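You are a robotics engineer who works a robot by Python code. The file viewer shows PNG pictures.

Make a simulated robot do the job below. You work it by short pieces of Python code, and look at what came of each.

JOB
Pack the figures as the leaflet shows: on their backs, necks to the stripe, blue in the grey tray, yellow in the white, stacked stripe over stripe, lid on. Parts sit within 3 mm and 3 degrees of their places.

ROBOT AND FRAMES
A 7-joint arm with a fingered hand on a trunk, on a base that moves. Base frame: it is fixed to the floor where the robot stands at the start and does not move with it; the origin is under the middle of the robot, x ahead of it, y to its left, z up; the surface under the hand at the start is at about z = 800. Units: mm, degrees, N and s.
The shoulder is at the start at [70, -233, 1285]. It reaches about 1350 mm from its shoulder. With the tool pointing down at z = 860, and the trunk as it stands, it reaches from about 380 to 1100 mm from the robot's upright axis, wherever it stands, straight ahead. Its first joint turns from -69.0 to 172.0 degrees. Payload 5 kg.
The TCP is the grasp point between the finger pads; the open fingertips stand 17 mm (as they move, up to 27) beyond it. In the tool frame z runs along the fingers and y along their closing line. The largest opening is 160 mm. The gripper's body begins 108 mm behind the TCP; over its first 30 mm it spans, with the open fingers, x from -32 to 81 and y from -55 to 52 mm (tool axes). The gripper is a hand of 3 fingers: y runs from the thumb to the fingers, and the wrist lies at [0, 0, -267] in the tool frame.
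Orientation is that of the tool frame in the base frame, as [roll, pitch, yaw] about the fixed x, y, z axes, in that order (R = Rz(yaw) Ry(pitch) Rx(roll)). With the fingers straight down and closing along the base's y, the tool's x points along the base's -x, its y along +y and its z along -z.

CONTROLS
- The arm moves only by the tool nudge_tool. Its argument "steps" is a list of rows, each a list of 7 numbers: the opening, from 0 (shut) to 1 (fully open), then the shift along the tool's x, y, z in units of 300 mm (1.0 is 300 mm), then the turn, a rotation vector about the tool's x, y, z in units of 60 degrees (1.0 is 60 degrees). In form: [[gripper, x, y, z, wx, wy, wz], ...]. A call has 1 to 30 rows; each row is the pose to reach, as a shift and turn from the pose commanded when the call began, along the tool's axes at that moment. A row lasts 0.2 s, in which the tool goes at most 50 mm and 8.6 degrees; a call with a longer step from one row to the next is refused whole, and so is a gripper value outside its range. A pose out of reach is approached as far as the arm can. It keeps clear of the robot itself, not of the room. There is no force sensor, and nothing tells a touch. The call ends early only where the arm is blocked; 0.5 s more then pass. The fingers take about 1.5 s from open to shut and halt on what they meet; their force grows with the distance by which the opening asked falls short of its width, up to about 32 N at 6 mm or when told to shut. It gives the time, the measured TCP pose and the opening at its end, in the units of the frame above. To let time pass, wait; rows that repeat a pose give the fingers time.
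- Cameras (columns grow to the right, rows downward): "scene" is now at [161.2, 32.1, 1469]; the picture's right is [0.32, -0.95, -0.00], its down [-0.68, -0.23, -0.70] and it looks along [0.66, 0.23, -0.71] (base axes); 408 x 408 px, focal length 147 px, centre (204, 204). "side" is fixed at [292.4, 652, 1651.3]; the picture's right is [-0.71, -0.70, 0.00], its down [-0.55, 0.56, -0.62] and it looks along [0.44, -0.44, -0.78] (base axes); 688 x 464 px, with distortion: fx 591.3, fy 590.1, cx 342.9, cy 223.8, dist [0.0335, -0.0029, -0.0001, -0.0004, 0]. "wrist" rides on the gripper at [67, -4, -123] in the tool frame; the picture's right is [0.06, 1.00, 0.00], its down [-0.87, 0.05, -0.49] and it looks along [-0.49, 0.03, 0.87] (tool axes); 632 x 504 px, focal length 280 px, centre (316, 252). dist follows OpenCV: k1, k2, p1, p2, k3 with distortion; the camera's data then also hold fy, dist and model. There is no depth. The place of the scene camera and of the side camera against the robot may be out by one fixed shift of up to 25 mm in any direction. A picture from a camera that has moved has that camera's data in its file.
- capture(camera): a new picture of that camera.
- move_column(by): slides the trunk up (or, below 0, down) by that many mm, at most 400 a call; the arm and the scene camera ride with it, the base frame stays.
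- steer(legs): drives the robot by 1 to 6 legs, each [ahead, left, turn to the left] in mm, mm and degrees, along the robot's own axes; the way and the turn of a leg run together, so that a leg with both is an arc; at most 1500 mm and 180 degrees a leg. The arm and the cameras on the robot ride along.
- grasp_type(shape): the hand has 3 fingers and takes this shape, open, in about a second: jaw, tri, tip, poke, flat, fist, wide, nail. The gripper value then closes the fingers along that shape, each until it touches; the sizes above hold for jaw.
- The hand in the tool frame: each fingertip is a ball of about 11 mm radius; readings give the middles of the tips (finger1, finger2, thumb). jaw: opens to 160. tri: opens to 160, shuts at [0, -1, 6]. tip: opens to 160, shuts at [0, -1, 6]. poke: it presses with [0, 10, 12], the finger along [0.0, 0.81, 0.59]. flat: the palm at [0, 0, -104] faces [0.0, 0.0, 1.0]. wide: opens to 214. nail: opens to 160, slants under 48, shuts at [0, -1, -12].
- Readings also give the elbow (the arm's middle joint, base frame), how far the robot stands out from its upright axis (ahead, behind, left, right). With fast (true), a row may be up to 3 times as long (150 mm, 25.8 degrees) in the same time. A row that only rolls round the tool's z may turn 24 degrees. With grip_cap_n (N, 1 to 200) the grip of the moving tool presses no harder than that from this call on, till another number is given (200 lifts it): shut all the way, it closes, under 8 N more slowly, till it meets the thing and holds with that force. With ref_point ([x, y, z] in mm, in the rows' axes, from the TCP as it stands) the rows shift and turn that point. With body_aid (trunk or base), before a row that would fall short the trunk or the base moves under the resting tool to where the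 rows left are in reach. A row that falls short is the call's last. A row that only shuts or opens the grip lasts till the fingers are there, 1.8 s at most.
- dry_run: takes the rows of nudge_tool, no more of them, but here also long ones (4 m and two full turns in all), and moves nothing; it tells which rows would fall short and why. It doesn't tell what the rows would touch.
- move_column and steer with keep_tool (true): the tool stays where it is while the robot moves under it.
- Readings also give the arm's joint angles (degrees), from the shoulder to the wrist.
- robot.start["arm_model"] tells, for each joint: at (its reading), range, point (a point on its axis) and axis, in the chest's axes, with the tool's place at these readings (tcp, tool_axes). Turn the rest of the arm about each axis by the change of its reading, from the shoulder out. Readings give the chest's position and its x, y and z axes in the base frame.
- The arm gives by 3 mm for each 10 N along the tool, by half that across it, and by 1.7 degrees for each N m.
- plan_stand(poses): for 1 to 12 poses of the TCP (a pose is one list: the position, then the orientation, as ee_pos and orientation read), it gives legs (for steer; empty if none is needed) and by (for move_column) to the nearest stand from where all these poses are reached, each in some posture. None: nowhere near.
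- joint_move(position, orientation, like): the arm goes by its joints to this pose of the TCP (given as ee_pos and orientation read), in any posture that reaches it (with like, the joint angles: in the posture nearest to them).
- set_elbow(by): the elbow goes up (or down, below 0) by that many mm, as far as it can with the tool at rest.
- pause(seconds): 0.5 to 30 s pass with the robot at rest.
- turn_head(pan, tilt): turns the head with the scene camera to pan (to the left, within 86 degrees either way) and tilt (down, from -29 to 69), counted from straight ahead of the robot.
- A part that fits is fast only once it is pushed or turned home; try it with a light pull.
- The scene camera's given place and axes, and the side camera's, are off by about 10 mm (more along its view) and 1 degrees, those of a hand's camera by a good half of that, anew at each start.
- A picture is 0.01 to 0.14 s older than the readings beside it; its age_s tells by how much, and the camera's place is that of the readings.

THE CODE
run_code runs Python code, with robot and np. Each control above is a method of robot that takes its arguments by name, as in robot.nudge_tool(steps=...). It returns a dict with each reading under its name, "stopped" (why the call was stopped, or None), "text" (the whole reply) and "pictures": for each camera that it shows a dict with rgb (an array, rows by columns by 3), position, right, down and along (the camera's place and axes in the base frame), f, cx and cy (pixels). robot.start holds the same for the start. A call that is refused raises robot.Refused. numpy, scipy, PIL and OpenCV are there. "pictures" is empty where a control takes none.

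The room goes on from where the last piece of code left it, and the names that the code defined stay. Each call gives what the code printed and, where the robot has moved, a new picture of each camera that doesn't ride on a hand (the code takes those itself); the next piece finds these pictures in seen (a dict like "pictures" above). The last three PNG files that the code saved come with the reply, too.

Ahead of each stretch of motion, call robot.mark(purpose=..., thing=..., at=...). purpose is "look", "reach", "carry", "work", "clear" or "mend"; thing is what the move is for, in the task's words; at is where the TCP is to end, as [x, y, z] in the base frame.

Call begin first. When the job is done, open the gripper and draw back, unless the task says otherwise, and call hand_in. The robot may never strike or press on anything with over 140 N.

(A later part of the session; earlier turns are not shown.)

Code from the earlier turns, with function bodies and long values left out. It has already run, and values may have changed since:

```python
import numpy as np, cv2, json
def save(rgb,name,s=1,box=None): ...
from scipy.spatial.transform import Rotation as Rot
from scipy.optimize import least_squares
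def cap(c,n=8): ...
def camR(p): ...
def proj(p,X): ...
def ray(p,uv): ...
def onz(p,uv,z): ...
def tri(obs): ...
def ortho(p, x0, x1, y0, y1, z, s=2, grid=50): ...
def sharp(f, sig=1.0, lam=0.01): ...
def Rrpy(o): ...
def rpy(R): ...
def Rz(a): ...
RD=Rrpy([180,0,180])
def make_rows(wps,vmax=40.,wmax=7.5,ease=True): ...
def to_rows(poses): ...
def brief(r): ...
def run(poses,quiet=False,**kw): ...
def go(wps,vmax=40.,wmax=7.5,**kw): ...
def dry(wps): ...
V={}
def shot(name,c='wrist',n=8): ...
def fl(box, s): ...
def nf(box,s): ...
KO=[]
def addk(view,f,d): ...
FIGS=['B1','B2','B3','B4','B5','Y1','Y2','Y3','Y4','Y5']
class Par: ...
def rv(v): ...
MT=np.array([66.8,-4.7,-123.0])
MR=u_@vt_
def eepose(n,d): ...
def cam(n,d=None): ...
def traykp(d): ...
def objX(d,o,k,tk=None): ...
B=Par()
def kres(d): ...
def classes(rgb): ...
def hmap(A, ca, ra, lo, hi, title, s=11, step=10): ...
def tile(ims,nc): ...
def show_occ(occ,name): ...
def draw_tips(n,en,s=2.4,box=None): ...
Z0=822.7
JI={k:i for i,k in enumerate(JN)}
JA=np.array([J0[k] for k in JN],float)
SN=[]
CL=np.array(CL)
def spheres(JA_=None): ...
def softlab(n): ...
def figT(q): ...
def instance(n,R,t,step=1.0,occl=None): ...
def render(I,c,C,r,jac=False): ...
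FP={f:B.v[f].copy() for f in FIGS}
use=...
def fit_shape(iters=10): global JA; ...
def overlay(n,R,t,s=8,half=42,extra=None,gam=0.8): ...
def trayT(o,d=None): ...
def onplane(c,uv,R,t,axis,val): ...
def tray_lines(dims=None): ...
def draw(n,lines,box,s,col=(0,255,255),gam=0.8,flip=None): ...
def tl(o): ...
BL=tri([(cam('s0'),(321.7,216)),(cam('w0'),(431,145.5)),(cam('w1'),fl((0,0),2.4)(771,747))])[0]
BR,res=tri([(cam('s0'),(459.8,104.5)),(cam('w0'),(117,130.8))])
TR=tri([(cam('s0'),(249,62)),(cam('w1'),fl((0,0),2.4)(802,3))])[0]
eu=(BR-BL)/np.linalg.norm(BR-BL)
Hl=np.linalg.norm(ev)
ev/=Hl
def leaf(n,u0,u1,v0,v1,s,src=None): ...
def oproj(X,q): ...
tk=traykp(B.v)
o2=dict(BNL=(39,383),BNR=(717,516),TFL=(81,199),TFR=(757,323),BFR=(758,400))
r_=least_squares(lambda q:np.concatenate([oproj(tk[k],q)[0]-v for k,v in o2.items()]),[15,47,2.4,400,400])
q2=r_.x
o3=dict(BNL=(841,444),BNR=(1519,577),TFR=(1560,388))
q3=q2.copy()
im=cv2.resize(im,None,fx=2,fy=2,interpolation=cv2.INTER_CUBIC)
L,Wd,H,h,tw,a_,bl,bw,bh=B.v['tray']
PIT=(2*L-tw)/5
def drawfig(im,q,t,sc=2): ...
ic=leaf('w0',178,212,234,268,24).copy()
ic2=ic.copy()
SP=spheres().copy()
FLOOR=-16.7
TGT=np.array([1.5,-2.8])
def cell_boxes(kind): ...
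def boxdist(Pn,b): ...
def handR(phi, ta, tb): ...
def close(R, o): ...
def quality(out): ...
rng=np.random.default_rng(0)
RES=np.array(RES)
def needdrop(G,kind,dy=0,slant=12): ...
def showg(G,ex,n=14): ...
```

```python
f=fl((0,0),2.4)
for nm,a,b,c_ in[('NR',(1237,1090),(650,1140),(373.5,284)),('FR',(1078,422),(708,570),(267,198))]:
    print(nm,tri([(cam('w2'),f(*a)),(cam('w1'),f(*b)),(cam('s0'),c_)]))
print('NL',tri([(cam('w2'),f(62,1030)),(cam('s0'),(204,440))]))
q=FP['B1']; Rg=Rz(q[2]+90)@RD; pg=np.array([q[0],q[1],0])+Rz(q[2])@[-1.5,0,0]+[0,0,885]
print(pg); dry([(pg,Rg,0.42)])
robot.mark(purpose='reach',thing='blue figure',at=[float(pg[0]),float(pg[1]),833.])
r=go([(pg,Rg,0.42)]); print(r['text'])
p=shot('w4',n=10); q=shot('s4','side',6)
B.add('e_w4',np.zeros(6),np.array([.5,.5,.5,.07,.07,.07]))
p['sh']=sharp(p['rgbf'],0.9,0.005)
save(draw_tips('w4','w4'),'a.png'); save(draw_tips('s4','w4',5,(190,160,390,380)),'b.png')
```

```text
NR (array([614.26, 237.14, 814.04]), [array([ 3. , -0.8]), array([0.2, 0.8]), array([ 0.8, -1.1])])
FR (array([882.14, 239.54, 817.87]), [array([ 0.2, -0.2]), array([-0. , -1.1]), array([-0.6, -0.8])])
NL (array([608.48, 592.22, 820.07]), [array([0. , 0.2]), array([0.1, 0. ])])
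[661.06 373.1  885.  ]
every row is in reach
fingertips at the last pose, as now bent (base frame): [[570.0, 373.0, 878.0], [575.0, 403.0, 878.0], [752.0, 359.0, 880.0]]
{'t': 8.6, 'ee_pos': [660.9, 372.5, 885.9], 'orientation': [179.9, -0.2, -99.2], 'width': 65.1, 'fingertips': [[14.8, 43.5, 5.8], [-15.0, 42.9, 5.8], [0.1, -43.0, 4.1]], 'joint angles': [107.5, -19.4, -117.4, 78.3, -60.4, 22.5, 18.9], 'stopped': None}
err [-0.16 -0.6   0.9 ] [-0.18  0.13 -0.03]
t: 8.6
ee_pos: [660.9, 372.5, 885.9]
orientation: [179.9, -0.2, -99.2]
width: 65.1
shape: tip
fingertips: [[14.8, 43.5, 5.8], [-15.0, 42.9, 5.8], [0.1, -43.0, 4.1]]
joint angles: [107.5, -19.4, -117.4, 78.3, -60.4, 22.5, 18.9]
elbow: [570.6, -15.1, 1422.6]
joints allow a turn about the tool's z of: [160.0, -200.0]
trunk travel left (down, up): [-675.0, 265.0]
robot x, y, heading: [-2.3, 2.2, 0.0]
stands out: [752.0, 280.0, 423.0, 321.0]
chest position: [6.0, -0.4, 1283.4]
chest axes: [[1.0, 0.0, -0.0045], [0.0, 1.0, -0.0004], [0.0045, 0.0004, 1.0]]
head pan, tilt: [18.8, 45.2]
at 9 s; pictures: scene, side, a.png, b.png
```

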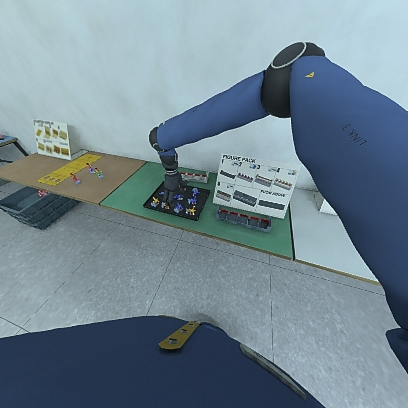

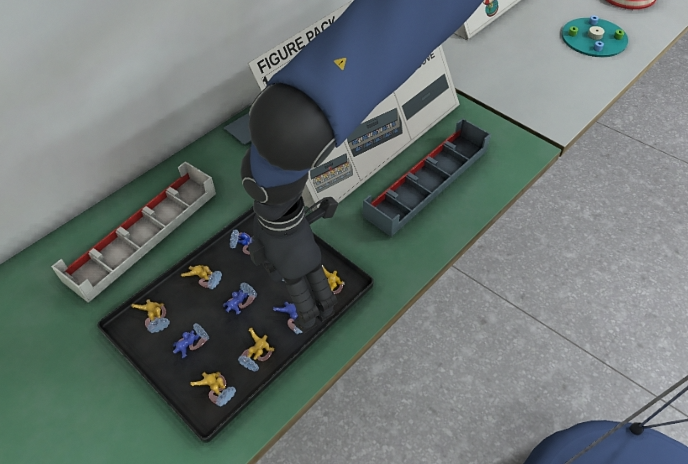

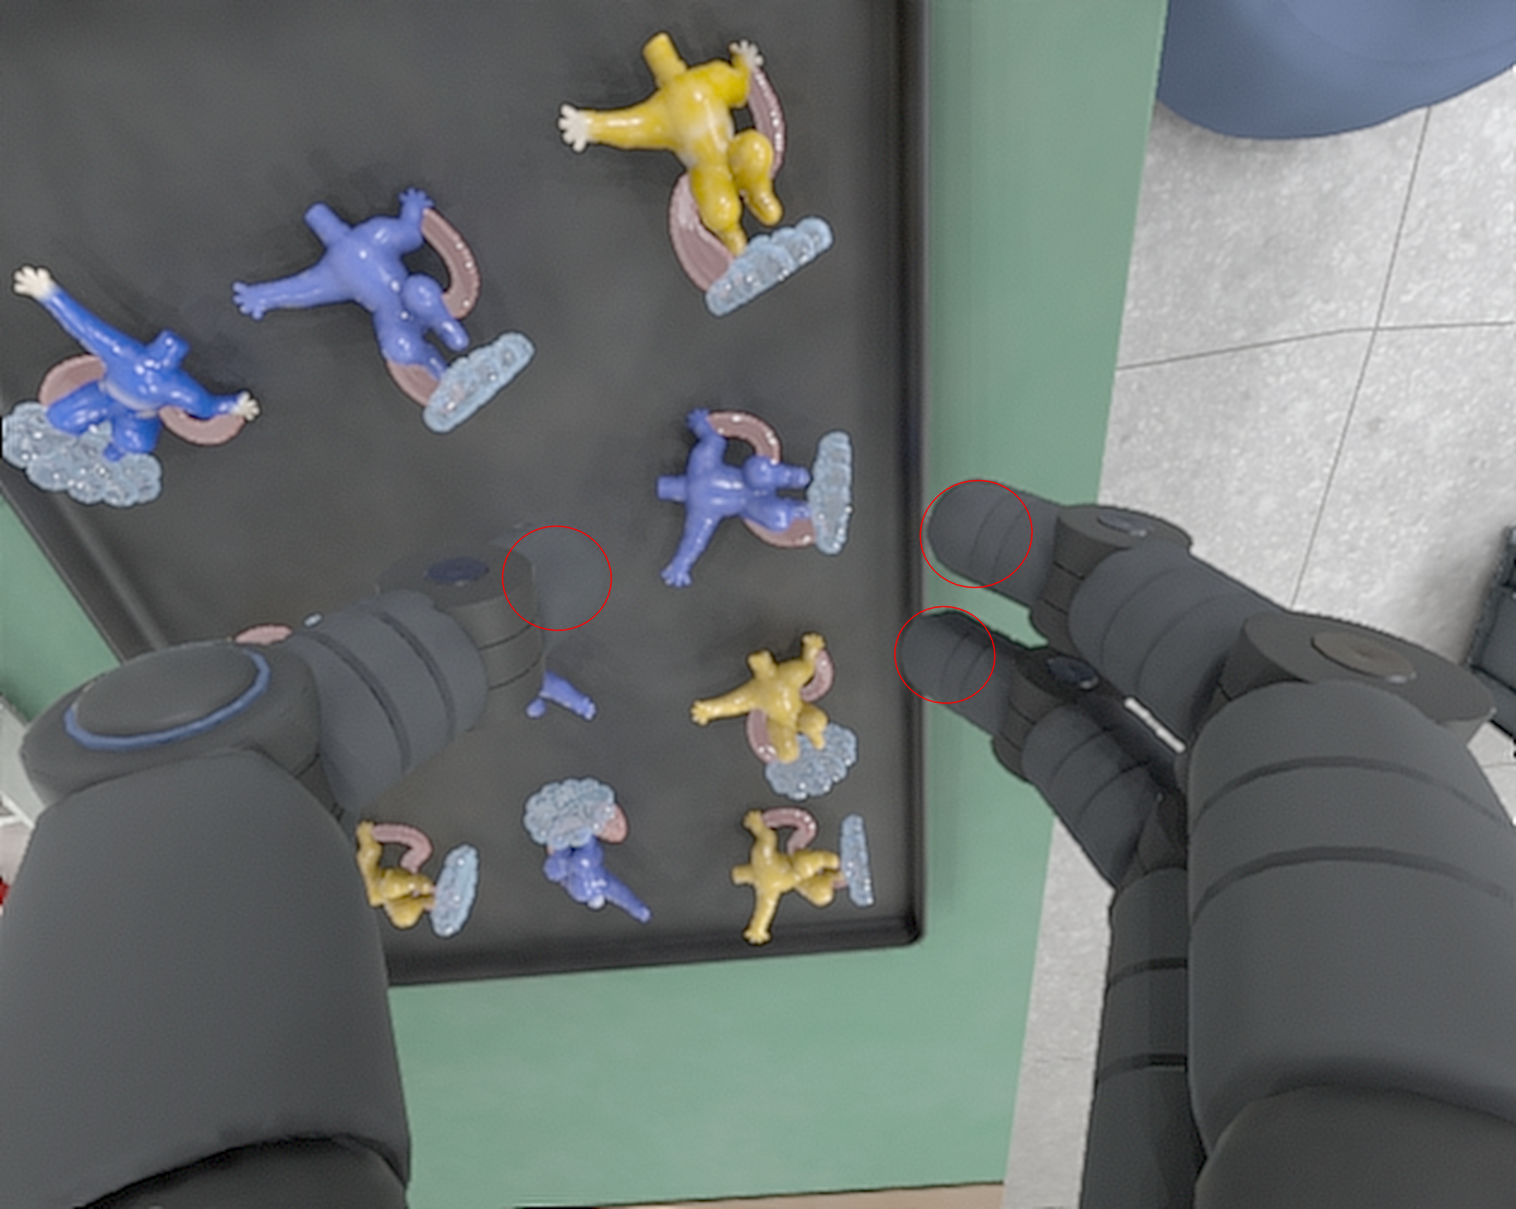

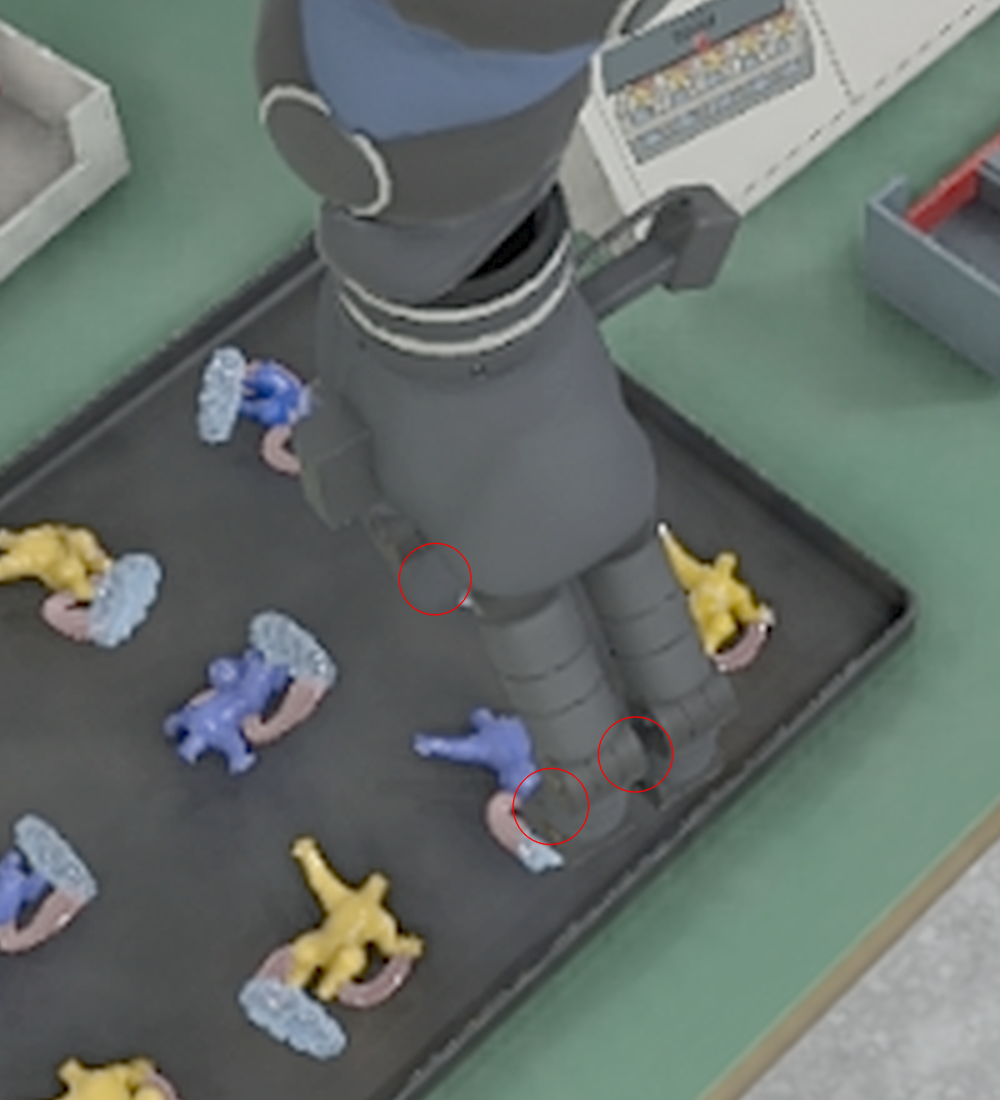

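```python
def camtool(n,d=None):
    d=B.v if d is None else d; p=V[n]; m=d['mount']; Rc=MR@rv(m[3:]).T
    return dict(position=MT+m[:3],right=Rc[0],down=Rc[1],along=Rc[2],f=p['f'],cx=p['cx'],cy=p['cy'])
I3=np.eye(3); Z3=np.zeros(3)
for n,pts in dict(w4=[(1122,526),(1365,657),(457,571),(165,690)],w2=[(1277,543),(1470,685),(273,568),(75,715)],w3=[(1293,543),(1418,672),(247,565),(165,690)]).items():
    c=camtool(n); pts=np.array(pts)/2.4
    print(n,V[n]['tips'].round(1).tolist(),'\n',onplane(c,pts[:2],I3,Z3,0,27).round(1).tolist(),onplane(c,pts[2:],I3,Z3,0,13).round(1).tolist())
def fit6(n,R,t,prior=None,iters=12,occl=None,step=1.0,reinst=2,verbose=False):
    """pose of the figure in view n (world coords by cam(n)); prior: 6 sigmas (mm, deg) about the start"""
    c=cam(n); S_=spheres(); R0,t0=R.copy(),t.copy(); pw=1/np.array(prior if prior is not None else [30,30,30,30,30,30.])**2
    for ro in range(reinst):
        I=instance(n,R,t,step,occl); sig0=I['sig']
        for it in range(iters):
            I['sig']=sig0*(2.5 if (ro==0 and it<4) else 1)
            rel=S_[:,:3]@R.T; res,dres,g,ks=render(I,c,rel+t,S_[:,3],True)
            Jm=0
            for k in range(3): Jm=Jm+dres[:,:,k,None]*np.c_[g[:,k,:3],np.radians(1)*np.cross(rel[ks[:,k]],g[:,k,:3])][:,None,:]
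            Jm=Jm.reshape(-1,6); H=Jm.T@Jm; d0=np.r_[t-t0,np.degrees(Rot.from_matrix(R@R0.T).as_rotvec())]
            dx=-np.linalg.solve(H+np.diag(pw)+np.eye(6)*.05,Jm.T@res.ravel()+pw*d0)
            t=t+dx[:3]; R=rv(dx[3:])@R
            if np.abs(dx).max()<0.01 and not(ro==0 and it<5): break
    cost=(res**2).sum(); area=(I['T'].sum(1)*I['w']).sum()
    return dict(R=R,t=t,H=H,cost=cost,rel=cost/max(area,1),n=n,Rc=camR(c),pc=c['position'].copy())
def show_fit(m): 
    sd=np.sqrt(np.diag(np.linalg.inv(m['H']+np.eye(6)*1e-4)))
    return 't %s rpy %s sd %s rel %.3f'%(m['t'].round(2),rpy(m['R']).round(2),sd.round(2),m['rel'])
FM=[]
use['w4']=['B1','Y3','B4','B5','Y2','Y1','B2']
for n,fs in use.items():
    for f in fs:
        m=fit6(n,*figT(FP[f]),prior=[30,30,3,3,3,30]); m['obj']=f; FM.append(m)
        if n in('w4','w2'): print(n,f,show_fit(m),FP[f])
```

```text
w4 [[14.8, 43.5, 5.8], [-15.0, 42.9, 5.8], [0.1, -43.0, 4.1]] 
 [[27.0, 59.6, -17.2], [27.0, 70.1, -56.3]] [[13.0, -52.7, -20.0], [13.0, -74.3, -55.9]]
w2 [[14.6, 79.1, 6.0], [-14.9, 79.6, 5.9], [0.3, -80.3, 3.9]] 
 [[27.0, 83.9, -20.9], [27.0, 78.2, -61.3]] [[13.0, -81.9, -22.6], [13.0, -80.4, -61.2]]
w3 [[14.5, 90.1, 7.0], [-15.1, 90.0, 6.8], [0.0, -91.6, 4.1]] 
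 [[27.0, 87.0, -20.4], [27.0, 74.1, -59.1]] [[13.0, -86.5, -22.0], [13.0, -74.3, -55.9]]
w2 B1 t [662.77 372.97 822.39] rpy [-0.59  1.86 -9.1 ] sd [0.1  0.07 0.78 0.54 0.49 0.23] rel 0.026 [662.54 372.86  -9.17]
w2 B3 t [746.08 419.53 821.65] rpy [-0.39  1.48 96.07] sd [0.56 0.18 1.18 0.62 0.75 0.42] rel 0.029 [745.72 419.2   96.62]
w2 B4 t [743.18 315.47 824.68] rpy [ -0.01  -0.85 -58.65] sd [0.43 0.27 0.99 0.59 0.71 0.33] rel 0.018 [744.02 314.82 -58.71]
w2 B5 t [824.53 330.77 823.86] rpy [   0.01    0.88 -147.29] sd [1.06 0.29 1.33 0.89 0.91 0.6 ] rel 0.129 [ 825.55  330.51 -148.11]
w2 Y1 t [660.05 533.57 821.64] rpy [-0.02  1.88  3.06] sd [0.08 0.45 0.71 0.71 0.46 0.31] rel 0.021 [659.9  533.07   2.02]
w2 Y2 t [657.76 453.22 823.33] rpy [ -0.04   0.79 -72.93] sd [0.1  0.25 0.74 0.59 0.57 0.29] rel 0.016 [657.7  453.45 -73.27]
w2 Y3 t [661.24 293.78 823.7 ] rpy [ -0.11  -0.54 -66.26] sd [0.1  0.27 0.76 0.43 0.49 0.23] rel 0.021 [661.22 293.39 -66.25]
w2 Y5 t [827.84 426.93 822.82] rpy [-0.18 -1.02 16.39] sd [1.12 0.29 1.45 0.78 0.93 0.49] rel 0.016 [828.18 426.93  16.37]
w4 B1 t [664.8  371.41 822.14] rpy [-0.26 -0.44 -9.2 ] sd [0.06 0.18 0.5  0.6  0.5  0.28] rel 0.020 [662.54 372.86  -9.17]
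w4 Y3 t [663.7  291.25 820.95] rpy [ -0.26  -1.09 -66.31] sd [0.04 0.05 0.35 0.32 0.32 0.14] rel 0.041 [661.22 293.39 -66.25]
w4 B4 t [746.63 313.02 822.91] rpy [  0.39   0.44 -58.15] sd [0.18 0.05 0.38 0.35 0.42 0.19] rel 0.073 [744.02 314.82 -58.71]
w4 B5 t [829.15 329.08 822.48] rpy [   0.03    0.86 -147.75] sd [0.47 0.08 0.49 0.29 0.38 0.22] rel 0.264 [ 825.55  330.51 -148.11]
w4 Y2 t [659.78 451.72 822.85] rpy [  0.32  -0.16 -73.19] sd [0.09 0.67 0.83 0.62 0.57 0.34] rel 0.015 [657.7  453.45 -73.27]
w4 Y1 t [661.94 532.44 821.95] rpy [-1.16 -1.55  0.82] sd [0.1  0.99 0.83 1.14 0.61 0.6 ] rel 0.043 [659.9  533.07   2.02]
w4 B2 t [747.17 519.75 820.85] rpy [ 0.07 -3.19 91.43] sd [0.49 1.04 0.95 0.69 0.81 0.66] rel 0.047 [743.94 518.72  89.35]
at 9 s; pictures: none, as the robot has not moved
```

```python
def sqrtH(H,scale=0.7):
    w,U=np.linalg.eigh(H); return (U*np.sqrt(np.maximum(w,0))).T*scale
def objT(o,d):
    q=d[o]
    if len(q)==3: return Rz(q[2]),np.array([q[0],q[1],d['zf'][0]])
    if len(q)==4: return Rz(q[3]),q[:3]
    return Rot.from_euler('xyz',q[3:],degrees=True).as_matrix(),q[:3]
def mres(d,ms=None):
    out=[]; cs={}
    for m in (FM if ms is None else ms):
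        if m['n'] not in cs: c=cam(m['n'],d); cs[m['n']]=(c['position'],camR(c))
        pc,Rc=cs[m['n']]; R,t=objT(m['obj'],d); A=m['Rc'].T@Rc
        if 'S' not in m: m['S']=sqrtH(m['H'],0.7 if m['rel']<0.06 else 0.4)
        out.append(m['S']@np.r_[A@(t-pc)+m['pc']-m['t'],np.degrees(Rot.from_matrix(A@R@m['R'].T).as_rotvec())])
    return np.concatenate(out) if out else np.zeros(0)
KO=[k for k in KO if k[1] in('G','W')]
for k in['kBC','kNK','kRH','kLH']: B.v.pop(k,None); B.pr.pop(k,None)
B.add('zf',[Z0])
for f in FIGS: B.v[f]=FP[f].copy()
def allres(d): return np.r_[kres(d),mres(d)]
r=B.fit(allres,loss='soft_l1'); print(np.sqrt(np.mean(mres(B.v)**2)),np.sqrt(np.mean(kres(B.v)**2)))
for k in B.v: print(k,B.v[k],B.sd[k])
save(draw_tips('w4','w4',8,(360,180,520,320)),'a.png'); save(np.hstack([draw_tips('w2','w2',8,(100,195,200,275)),draw_tips('w2','w2',8,(440,190,540,270))]),'b.png'); save(np.hstack([draw_tips('w3','w3',8,(80,195,180,275)),draw_tips('w4','w4',8,(180,195,280,275))]),'c.png')
```

```text
0.6522298843929598 0.7474487782589048
mount [-2.26 -0.13 -0.06 -0.11  0.35  0.05] [0.53 0.53 2.97 0.06 0.07 0.13]
side [-10.43  -0.75  -3.     0.51   0.14  -0.46] [2.13 2.24 3.67 0.13 0.14 0.14]
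scene [ 0. -0. -0. -0.  0. -0.] [20. 20. 20.  1.  1.  1.]
e_w0 [-0.16 -0.03 -0.21 -0.03 -0.    0.01] [0.49 0.41 0.41 0.06 0.06 0.05]
e_w1 [ 0.39  0.11  0.17  0.01 -0.02  0.04] [0.39 0.33 0.34 0.06 0.06 0.05]
e_w2 [-0.19 -0.06  0.23 -0.02  0.01  0.  ] [0.44 0.35 0.33 0.06 0.06 0.05]
tray [146.28  33.95  45.03  18.95   3.28  18.79  21.33   9.61  19.43] [0.24 0.14 0.5  0.52 0.23 0.23 0.37 0.26 0.57]
G [697.85  -1.44 809.26   0.88] [0.76 0.6  3.08 0.14]
W [979.16 445.71 810.14   7.34] [0.84 0.94 3.09 0.17]
B1 [664.9  373.32  -9.15] [0.53 0.49 0.24]
B2 [746.34 519.19  89.43] [0.74 0.64 0.48]
B3 [748.08 419.71  96.58] [0.61 0.57 0.39]
B4 [746.44 315.19 -58.61] [0.51 0.54 0.26]
B5 [ 828.11  330.99 -148.18] [0.58 0.65 0.39]
Y1 [662.2  533.6    2.05] [0.75 0.58 0.31]
Y2 [660.02 453.91 -73.27] [0.62 0.53 0.25]
Y3 [663.63 293.68 -66.1 ] [0.48 0.48 0.22]
Y4 [827.34 526.47 -15.96] [0.81 0.75 0.53]
Y5 [830.64 427.37  16.34] [0.66 0.69 0.45]
e_w3 [ 0.04 -0.05 -0.06 -0.    0.   -0.01] [0.44 0.41 0.45 0.07 0.07 0.07]
e_w4 [-0.02  0.03 -0.12 -0.01  0.06 -0.05] [0.5  0.5  0.35 0.06 0.08 0.05]
zf [822.99] [3.]
at 9 s; pictures: a.png, b.png, c.png
```

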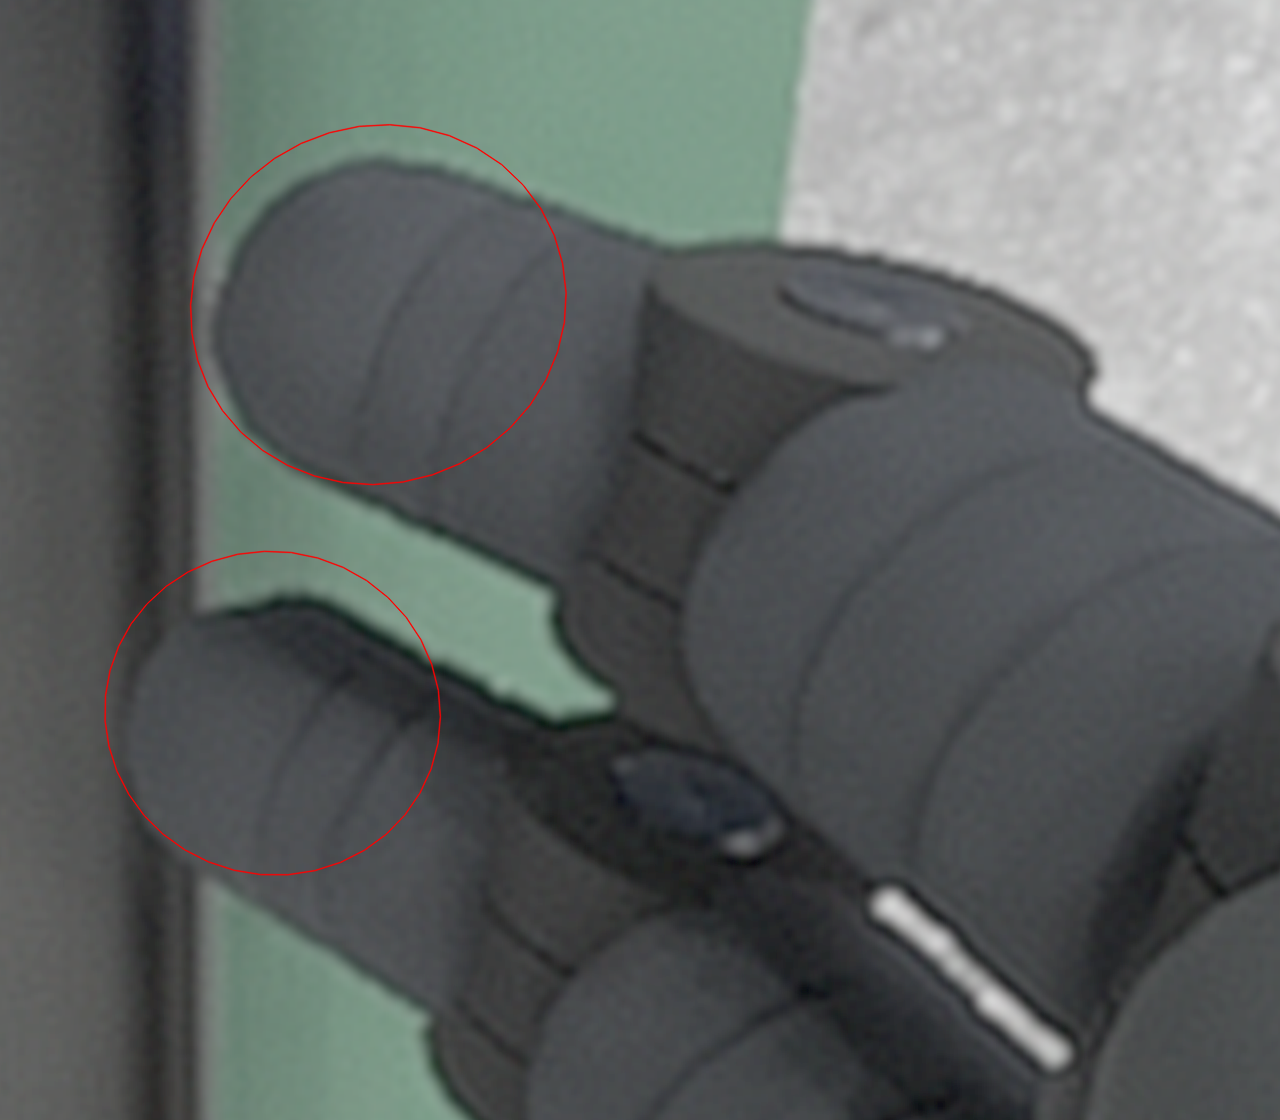

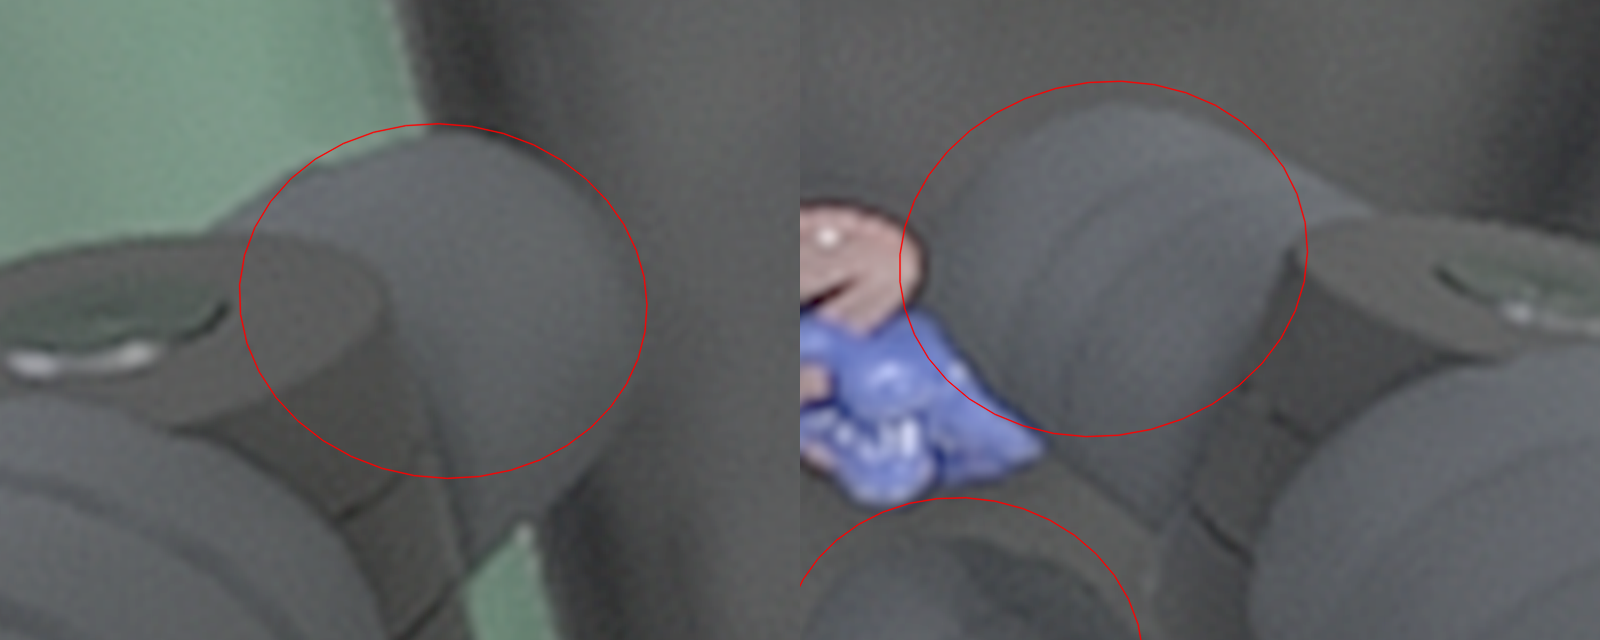

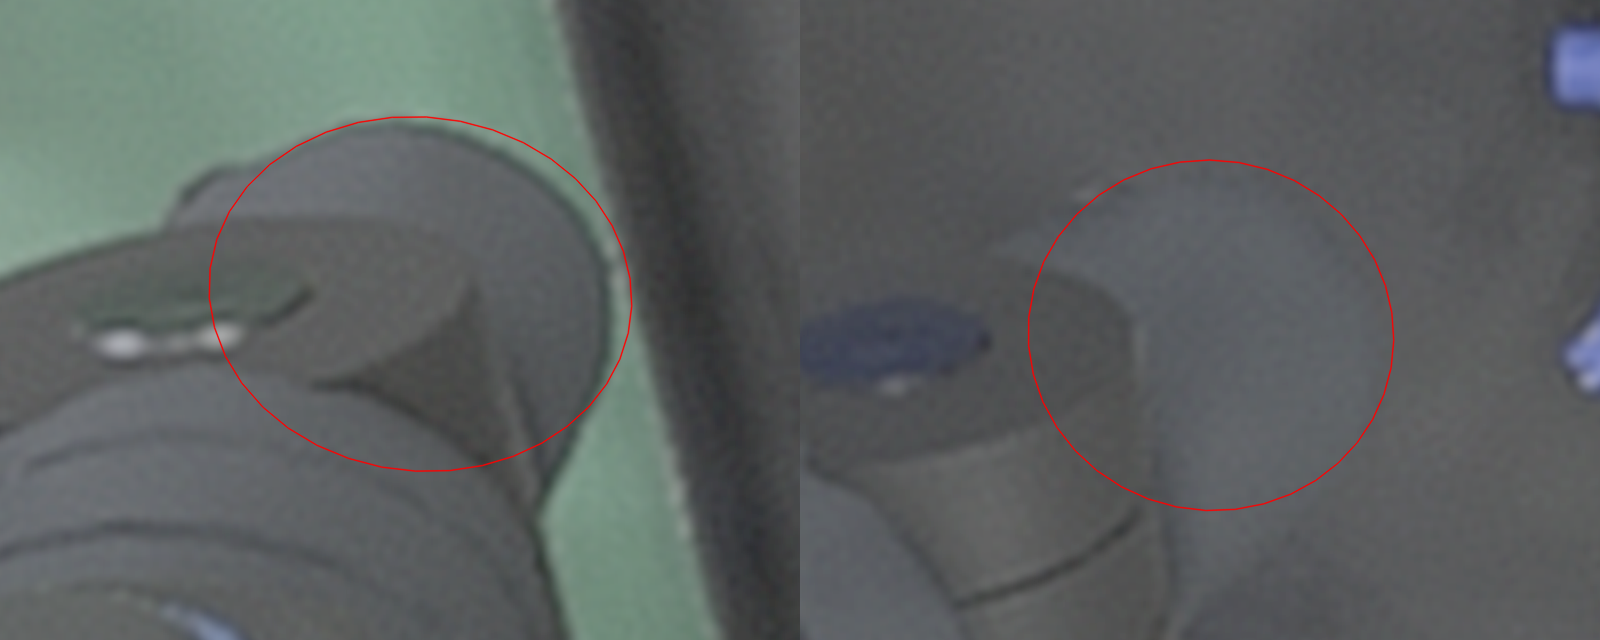

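```python
TE=[('w4',0,nf((360,180),8),[(380,158),(300,182),(245,245),(215,335),(240,412),(290,465)]),
    ('w4',1,nf((360,180),8),[(170,640),(128,725),(145,815),(195,872)]),
    ('w2',2,nf((100,195),8),[(440,130),(530,152),(600,210),(640,300)]),
    ('w2',0,lambda x,y:(440+(x-800)/8,190+y/8),[(1130,102),(1040,128),(975,190),(942,280)]),
    ('w3',2,nf((80,195),8),[(390,123),(480,142),(560,192),(608,290),(600,370)]),
    ('w4',2,lambda x,y:(180+(x-800)/8,195+y/8),[(1190,170),(1290,190),(1360,262),(1384,350)])]
for i in range(len(TE)): B.add('tn%d'%i,np.zeros(3),0.6)
B.add('rb',[10.3,11],0.7)
def tipres(d):
    out=[]
    for i,(n,k,f,pts) in enumerate(TE):
        c=camtool(n,d); D=ray(c,[f(*x) for x in pts]); tp=V[n]['tips'][k].copy(); tp[0]=[15,-15,0][k]; tp[2]=[6.2,6.2,4.6][k]
        E=tp+d['tn%d'%i]*[.5,1,.7]-c['position']; out.append((np.linalg.norm(np.cross(D,E),axis=1)-d['rb'][k//2])/0.3)
    return np.concatenate(out)
def allres(d): return np.r_[kres(d),mres(d),tipres(d)]
r=B.fit(allres,loss='soft_l1'); print(tipres(B.v))
for k in ['mount','rb','zf','G']+['tn%d'%i for i in range(6)]: print(k,B.v[k],B.sd[k])
```

```text
[-0.59  0.29 -0.72  0.48 -0.06 -0.01 -0.49 -0.12  0.15  0.56  0.06  0.7   0.15 -0.07  0.38  0.4  -0.51  0.03 -0.25  0.02  0.58 -0.17 -0.4  -0.38
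  0.85  0.02 -0.61]
mount [-2.44 -0.19  3.73 -0.1   0.35 -0.02] [0.33 0.37 0.7  0.06 0.07 0.1 ]
rb [10.21 11.48] [0.24 0.32]
zf [819.19] [0.82]
G [698.28  -1.44 805.46   0.94] [0.63 0.5  1.08 0.11]
tn0 [-0.35  0.08 -0.17] [0.53 0.37 0.59]
tn1 [-0.52  0.07 -0.48] [0.75 0.36 0.75]
tn2 [0.39 0.39 0.38] [0.6  0.47 0.69]
tn3 [0.3  0.12 0.07] [0.57 0.45 0.57]
tn4 [ 0.12 -0.16  0.03] [0.5  0.46 0.55]
tn5 [ 0.11 -0.25  0.05] [0.51 0.38 0.56]
at 9 s; pictures: none, as the robot has not moved
```

```python
Z0=float(B.v['zf'][0])
for f in FIGS: FP[f]=B.v[f].copy()
JA0=JA.copy()
INS=[(f,instance(n,*figT(FP[f]),step=1.0 if n!='s0' else 0.8)) for n,fs in use.items() for f in fs if (n,f) not in(('w4','B5'),('w2','B5'))]
off=fit_shape(8); SP=spheres().copy(); SP[:,3]-=0.35
print((SP[:,:3]-SP[:,3:]).min(0),(SP[:,:3]+SP[:,3:]).max(0)); print({k:JA[JI[k]].round(1).tolist() for k in['nk1','bc','br','hR','hL']})
FM=[]
for n,fs in use.items():
    for f in fs:
        m=fit6(n,*figT(FP[f]),prior=[30,30,3,3,3,30],reinst=1); m['obj']=f; FM.append(m)
r=B.fit(allres,loss='soft_l1'); Z0=float(B.v['zf'][0])
for f in FIGS: FP[f]=B.v[f].copy()
print(B.v['mount'],Z0,FP['B1'])
def offs(n):  # commanded minus actual at view n
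    t,R=eepose(n,B.v); cp,cR=V[n]['cmd']; return cp-t, cR@R.T
def cmd_for(p,R,n):
    dp,dR=offs(n); return np.array(p)+dp, dR@R
def grasp_pose(Rf,tf,kind='mid'):
    o,phi={'mid':([-0.9,0,10.5],180)}[kind]
    return tf+Rf@np.array(o), Rf@Rz(phi-90)@RD
pg,Rg=grasp_pose(*figT(FP['B1'])); print(pg,rpy(Rg),offs('w4')[0])
pc,Rc=cmd_for(pg,Rg,'w4')
robot.mark(purpose='reach',thing='blue figure',at=pg.round(1).tolist())
r=go([(pc+[0,0,25],Rc,0.42,25),(pc,Rc,0.42,14)])
def wshot(name,n=6):
    p=shot(name,n=n); B.add('e_'+name,np.zeros(6),np.array([.5,.5,.5,.07,.07,.07])); p['sh']=sharp(p['rgbf'],0.9,0.006); return p
p=wshot('w5'); m=fit6('w5',*figT(FP['B1']),prior=[30,30,3,3,3,30]); print(show_fit(m))
save(draw_tips('w5','w5',5,(170,130,490,340)),'a.png'); save(overlay('w5',m['R'],m['t'],s=14,half=50),'b.png')
```

```text
0 2242.316071041316 0.27521585364754225
4 2164.3825786634425 0.38661589374753347
7 2156.0117906725563 0.25521641994241206
[-28.18 -19.28 -17.71] [25.38 24.99 15.73]
{'nk1': [22.7, -0.0, 1.6, 3.0], 'bc': [-24.5, 0.0, -1.1, 4.0], 'br': [13.0, 0.0, 0.0, 0.0], 'hR': [18.8, 22.0, 12.7, 3.3], 'hL': [14.6, -16.6, -11.3, 3.0]}
[-2.45 -0.16  3.71 -0.1   0.36 -0.02] 819.4454813020423 [665.01 373.16  -9.1 ]
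[664.12 373.3  829.95] [180.    0.  -99.1] [-0.19  0.62 -1.03]
{'t': 10.2, 'ee_pos': [663.0, 374.1, 830.4], 'orientation': [179.7, -0.3, -99.0], 'width': 66.2, 'fingertips': [[14.8, 40.2, 5.4], [-14.5, 44.5, 6.1], [0.0, -46.1, 5.4]], 'joint angles': [101.2, -19.8, -117.4, 75.2, -62.2, 18.0, 15.8], 'stopped': None}
err [-0.93  0.18  1.49] [-0.29  0.31 -0.02]
t [664.79 374.08 818.1 ] rpy [-0.47  1.29 -8.49] sd [0.04 0.11 0.23 0.41 0.34 0.21] rel 0.034
at 10 s; pictures: scene, side, a.png, b.png
```

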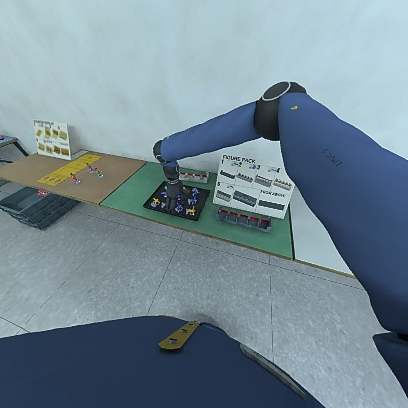

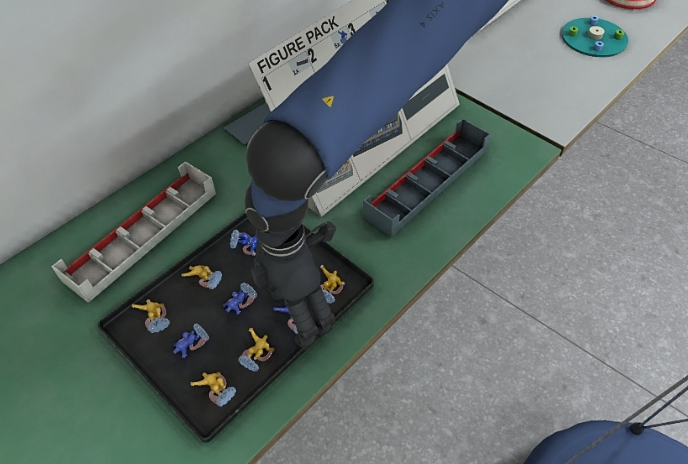

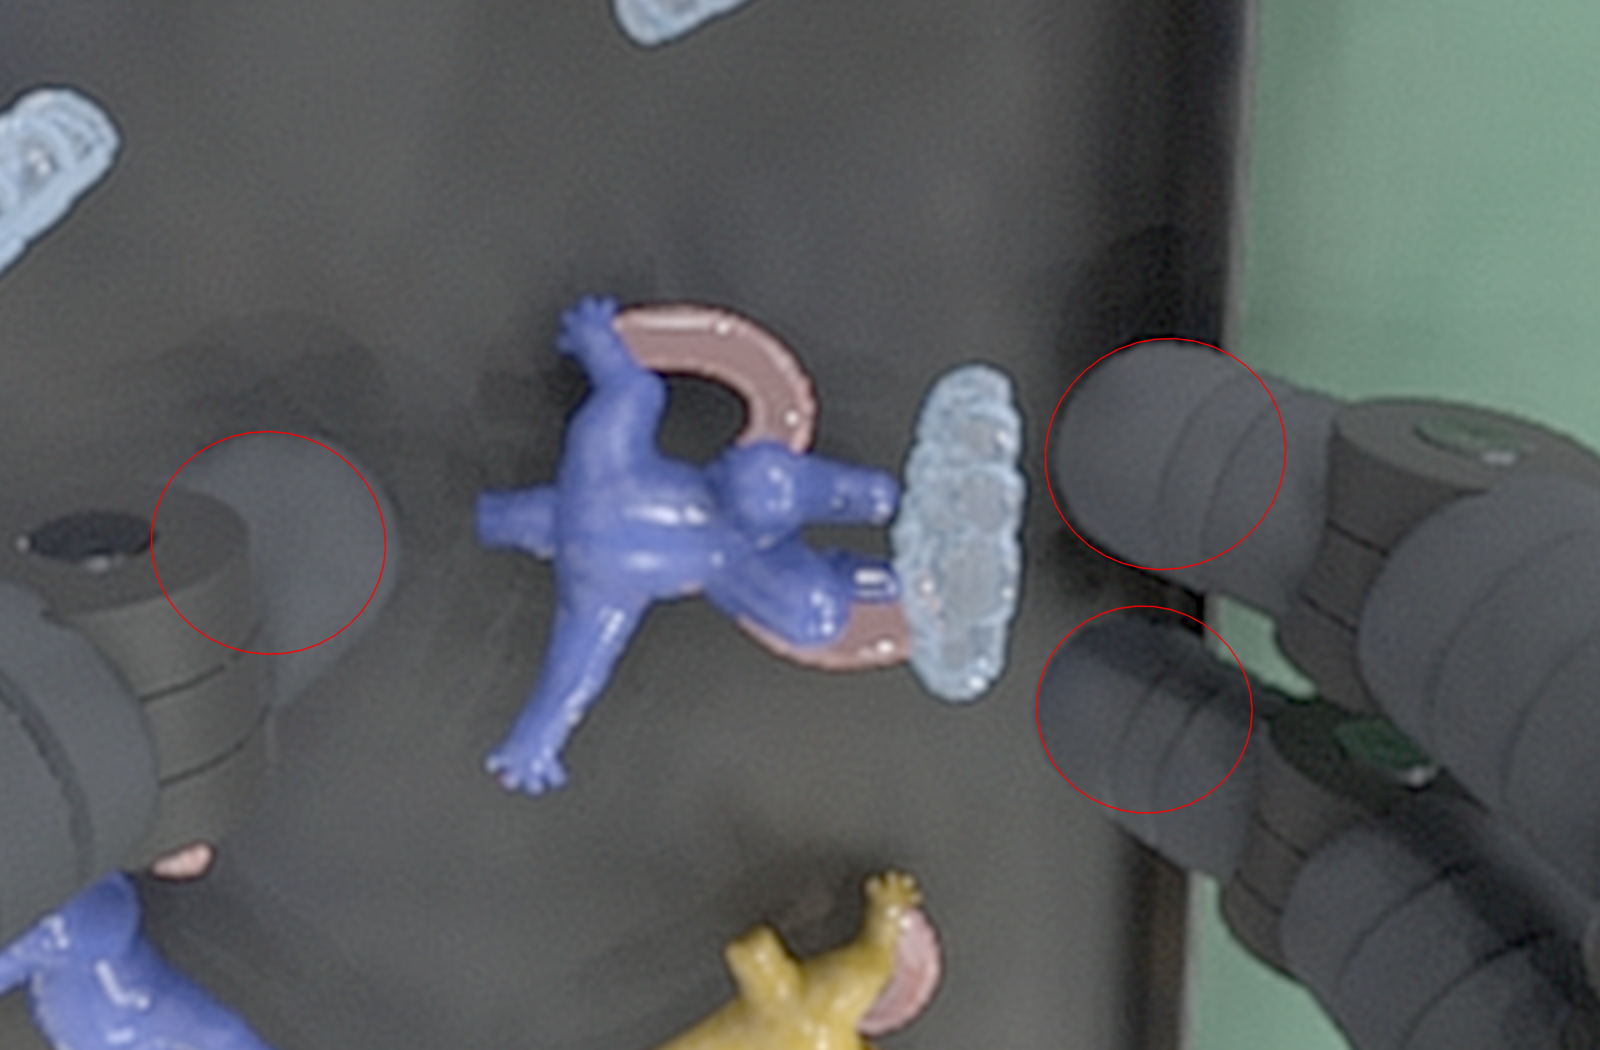

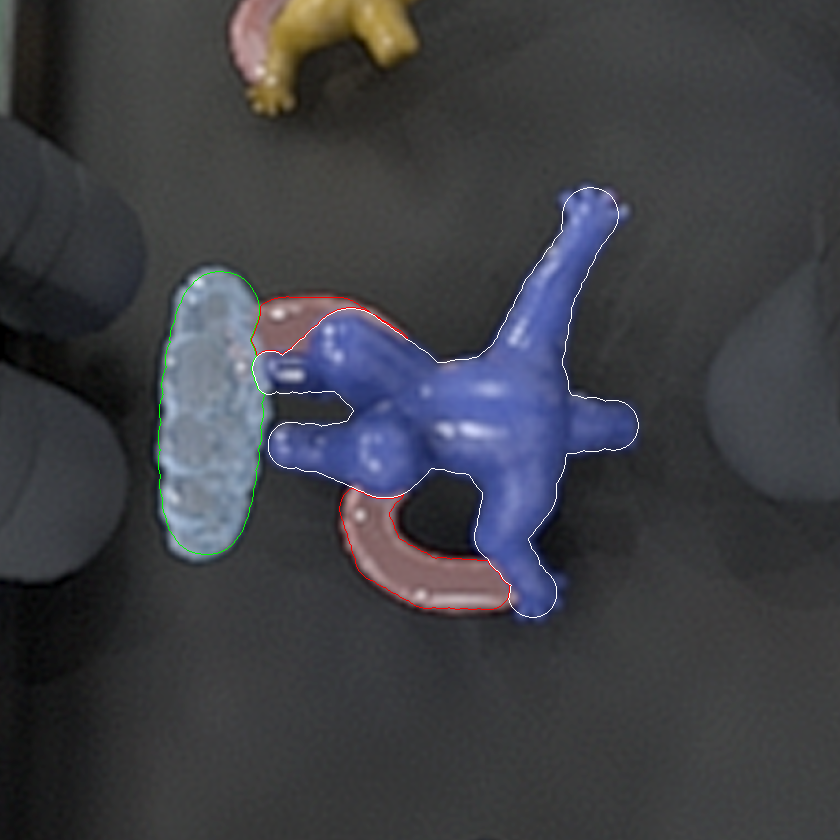

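```python
def finger_mask(n,grow=2.5):
    tp=V[n]['tips']; c=camtool(n); pts=[]
    for k in range(3):
        y=abs(tp[k][1]); sg=1 if k<2 else -1; x=[15,-15,0][k]
        dip=np.interp(y,[11,43,79.5,90],[33,59.6,83.9,87] if k<2 else [25,52.7,81.5,86.5]); dz=np.interp(y,[11,43,79.5,90],[-11,-17,-21,-20.4] if k<2 else [-17,-20,-22.6,-22])
        pip=np.interp(y,[11,43,79.5,90],[58,70,78,74] if k<2 else [62,74,80,74]); 
        ch=[(x,sg*y,6 if k<2 else 4.6,10.5 if k<2 else 11.5),(x,sg*dip,dz,15),(x,sg*pip,-57,18),(x,sg*45,-105,18)]
        for a,b in zip(ch[:-1],ch[1:]):
            for u in np.linspace(0,1,6): pts.append(np.array(a)*(1-u)+np.array(b)*u)
    pts=np.array(pts); E=pts[:,:3]-c['position']
    def f(px,g=grow):
        D=ray(c,px); tt=D@E.T; return (np.sqrt(np.maximum((E*E).sum(1)-tt*tt,0))-pts[:,3]).min(1)>g
    return lambda px:f(px).astype(float)
def visible(n,R,t,margin=4):
    c=cam(n); C=SP[:,:3]@R.T+t
    if ((C-c['position'])@c['along']).min()<40: return 0
    uv=proj(c,C); Hh,Ww=V[n]['rgb'].shape[:2]; ok=(uv>margin).all(1)&(uv[:,0]<Ww-margin)&(uv[:,1]<Hh-margin)
    if n[0]=='w': ok&=finger_mask(n)(uv)>0
    return ok.mean()
ONTRAY=list(FIGS)
def locate(n,objs=None,verbose=True,keys_extra=()):
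    """fit visible figures in view n, then refine this view's pose"""
    ms=[]
    for f in (ONTRAY if objs is None else objs):
        R,t=objT(f,B.v)
        if visible(n,R,t)<0.85: continue
        m=fit6(n,R,t,prior=[30,30,3,3,3,30],occl=finger_mask(n,0.5)); m['obj']=f
        if m['rel']<0.12: ms.append(m)
        if verbose: print(f,show_fit(m),B.v[f])
    FM.extend(ms); B.fit(lambda d:mres(d,ms),keys=['e_'+n]+list(keys_extra),loss='soft_l1')
    if verbose: print('e',B.v['e_'+n],B.sd['e_'+n])
    return ms
def rel_fig(n,R,t):  # TCP in figure frame, and hand yaw error
    te,Re=eepose(n,B.v); o=R.T@(te-t); Rr=R.T@Re@RD.T; return o.round(2),rpy(Rr).round(2)
ms=locate('w5'); print(rel_fig('w5',*objT('B1',B.v)), rel_fig('w5',m['R'],m['t']))
```

```text
B1 t [664.79 374.08 818.1 ] rpy [-0.47  1.29 -8.49] sd [0.04 0.11 0.23 0.41 0.34 0.21] rel 0.034 [665.01 373.16  -9.1 ]
B2 t [748.72 525.3  815.7 ] rpy [-1.22 -2.1  90.49] sd [0.36 0.79 0.51 0.42 0.64 0.49] rel 0.072 [746.11 519.12  89.66]
B4 t [746.68 315.36 818.57] rpy [  0.05  -0.08 -58.53] sd [0.1  0.03 0.16 0.2  0.23 0.12] rel 0.137 [746.49 315.1  -58.6 ]
Y1 t [662.1  535.08 818.17] rpy [-1.2  -0.4   1.35] sd [0.07 0.73 0.44 0.68 0.37 0.43] rel 0.177 [662.15 533.26   2.01]
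Y2 t [659.86 455.49 817.76] rpy [ -0.05   0.1  -73.55] sd [0.07 0.51 0.46 0.39 0.37 0.25] rel 0.125 [659.99 453.56 -73.25]
Y3 t [663.54 293.65 817.34] rpy [ -0.32  -0.43 -66.35] sd [0.03 0.03 0.16 0.21 0.19 0.09] rel 0.058 [663.78 293.54 -66.06]
e [ 0.25 -0.29  0.17 -0.03 -0.01  0.  ] [0.06 0.04 0.16 0.07 0.07 0.04]
(array([-1.17,  1.41, 12.13]), array([ 0.05,  0.02, 90.12])) (array([-1.1 ,  0.44, 13.46]), array([-1.24, -0.46, 89.51]))
at 10 s; pictures: none, as the robot has not moved
```

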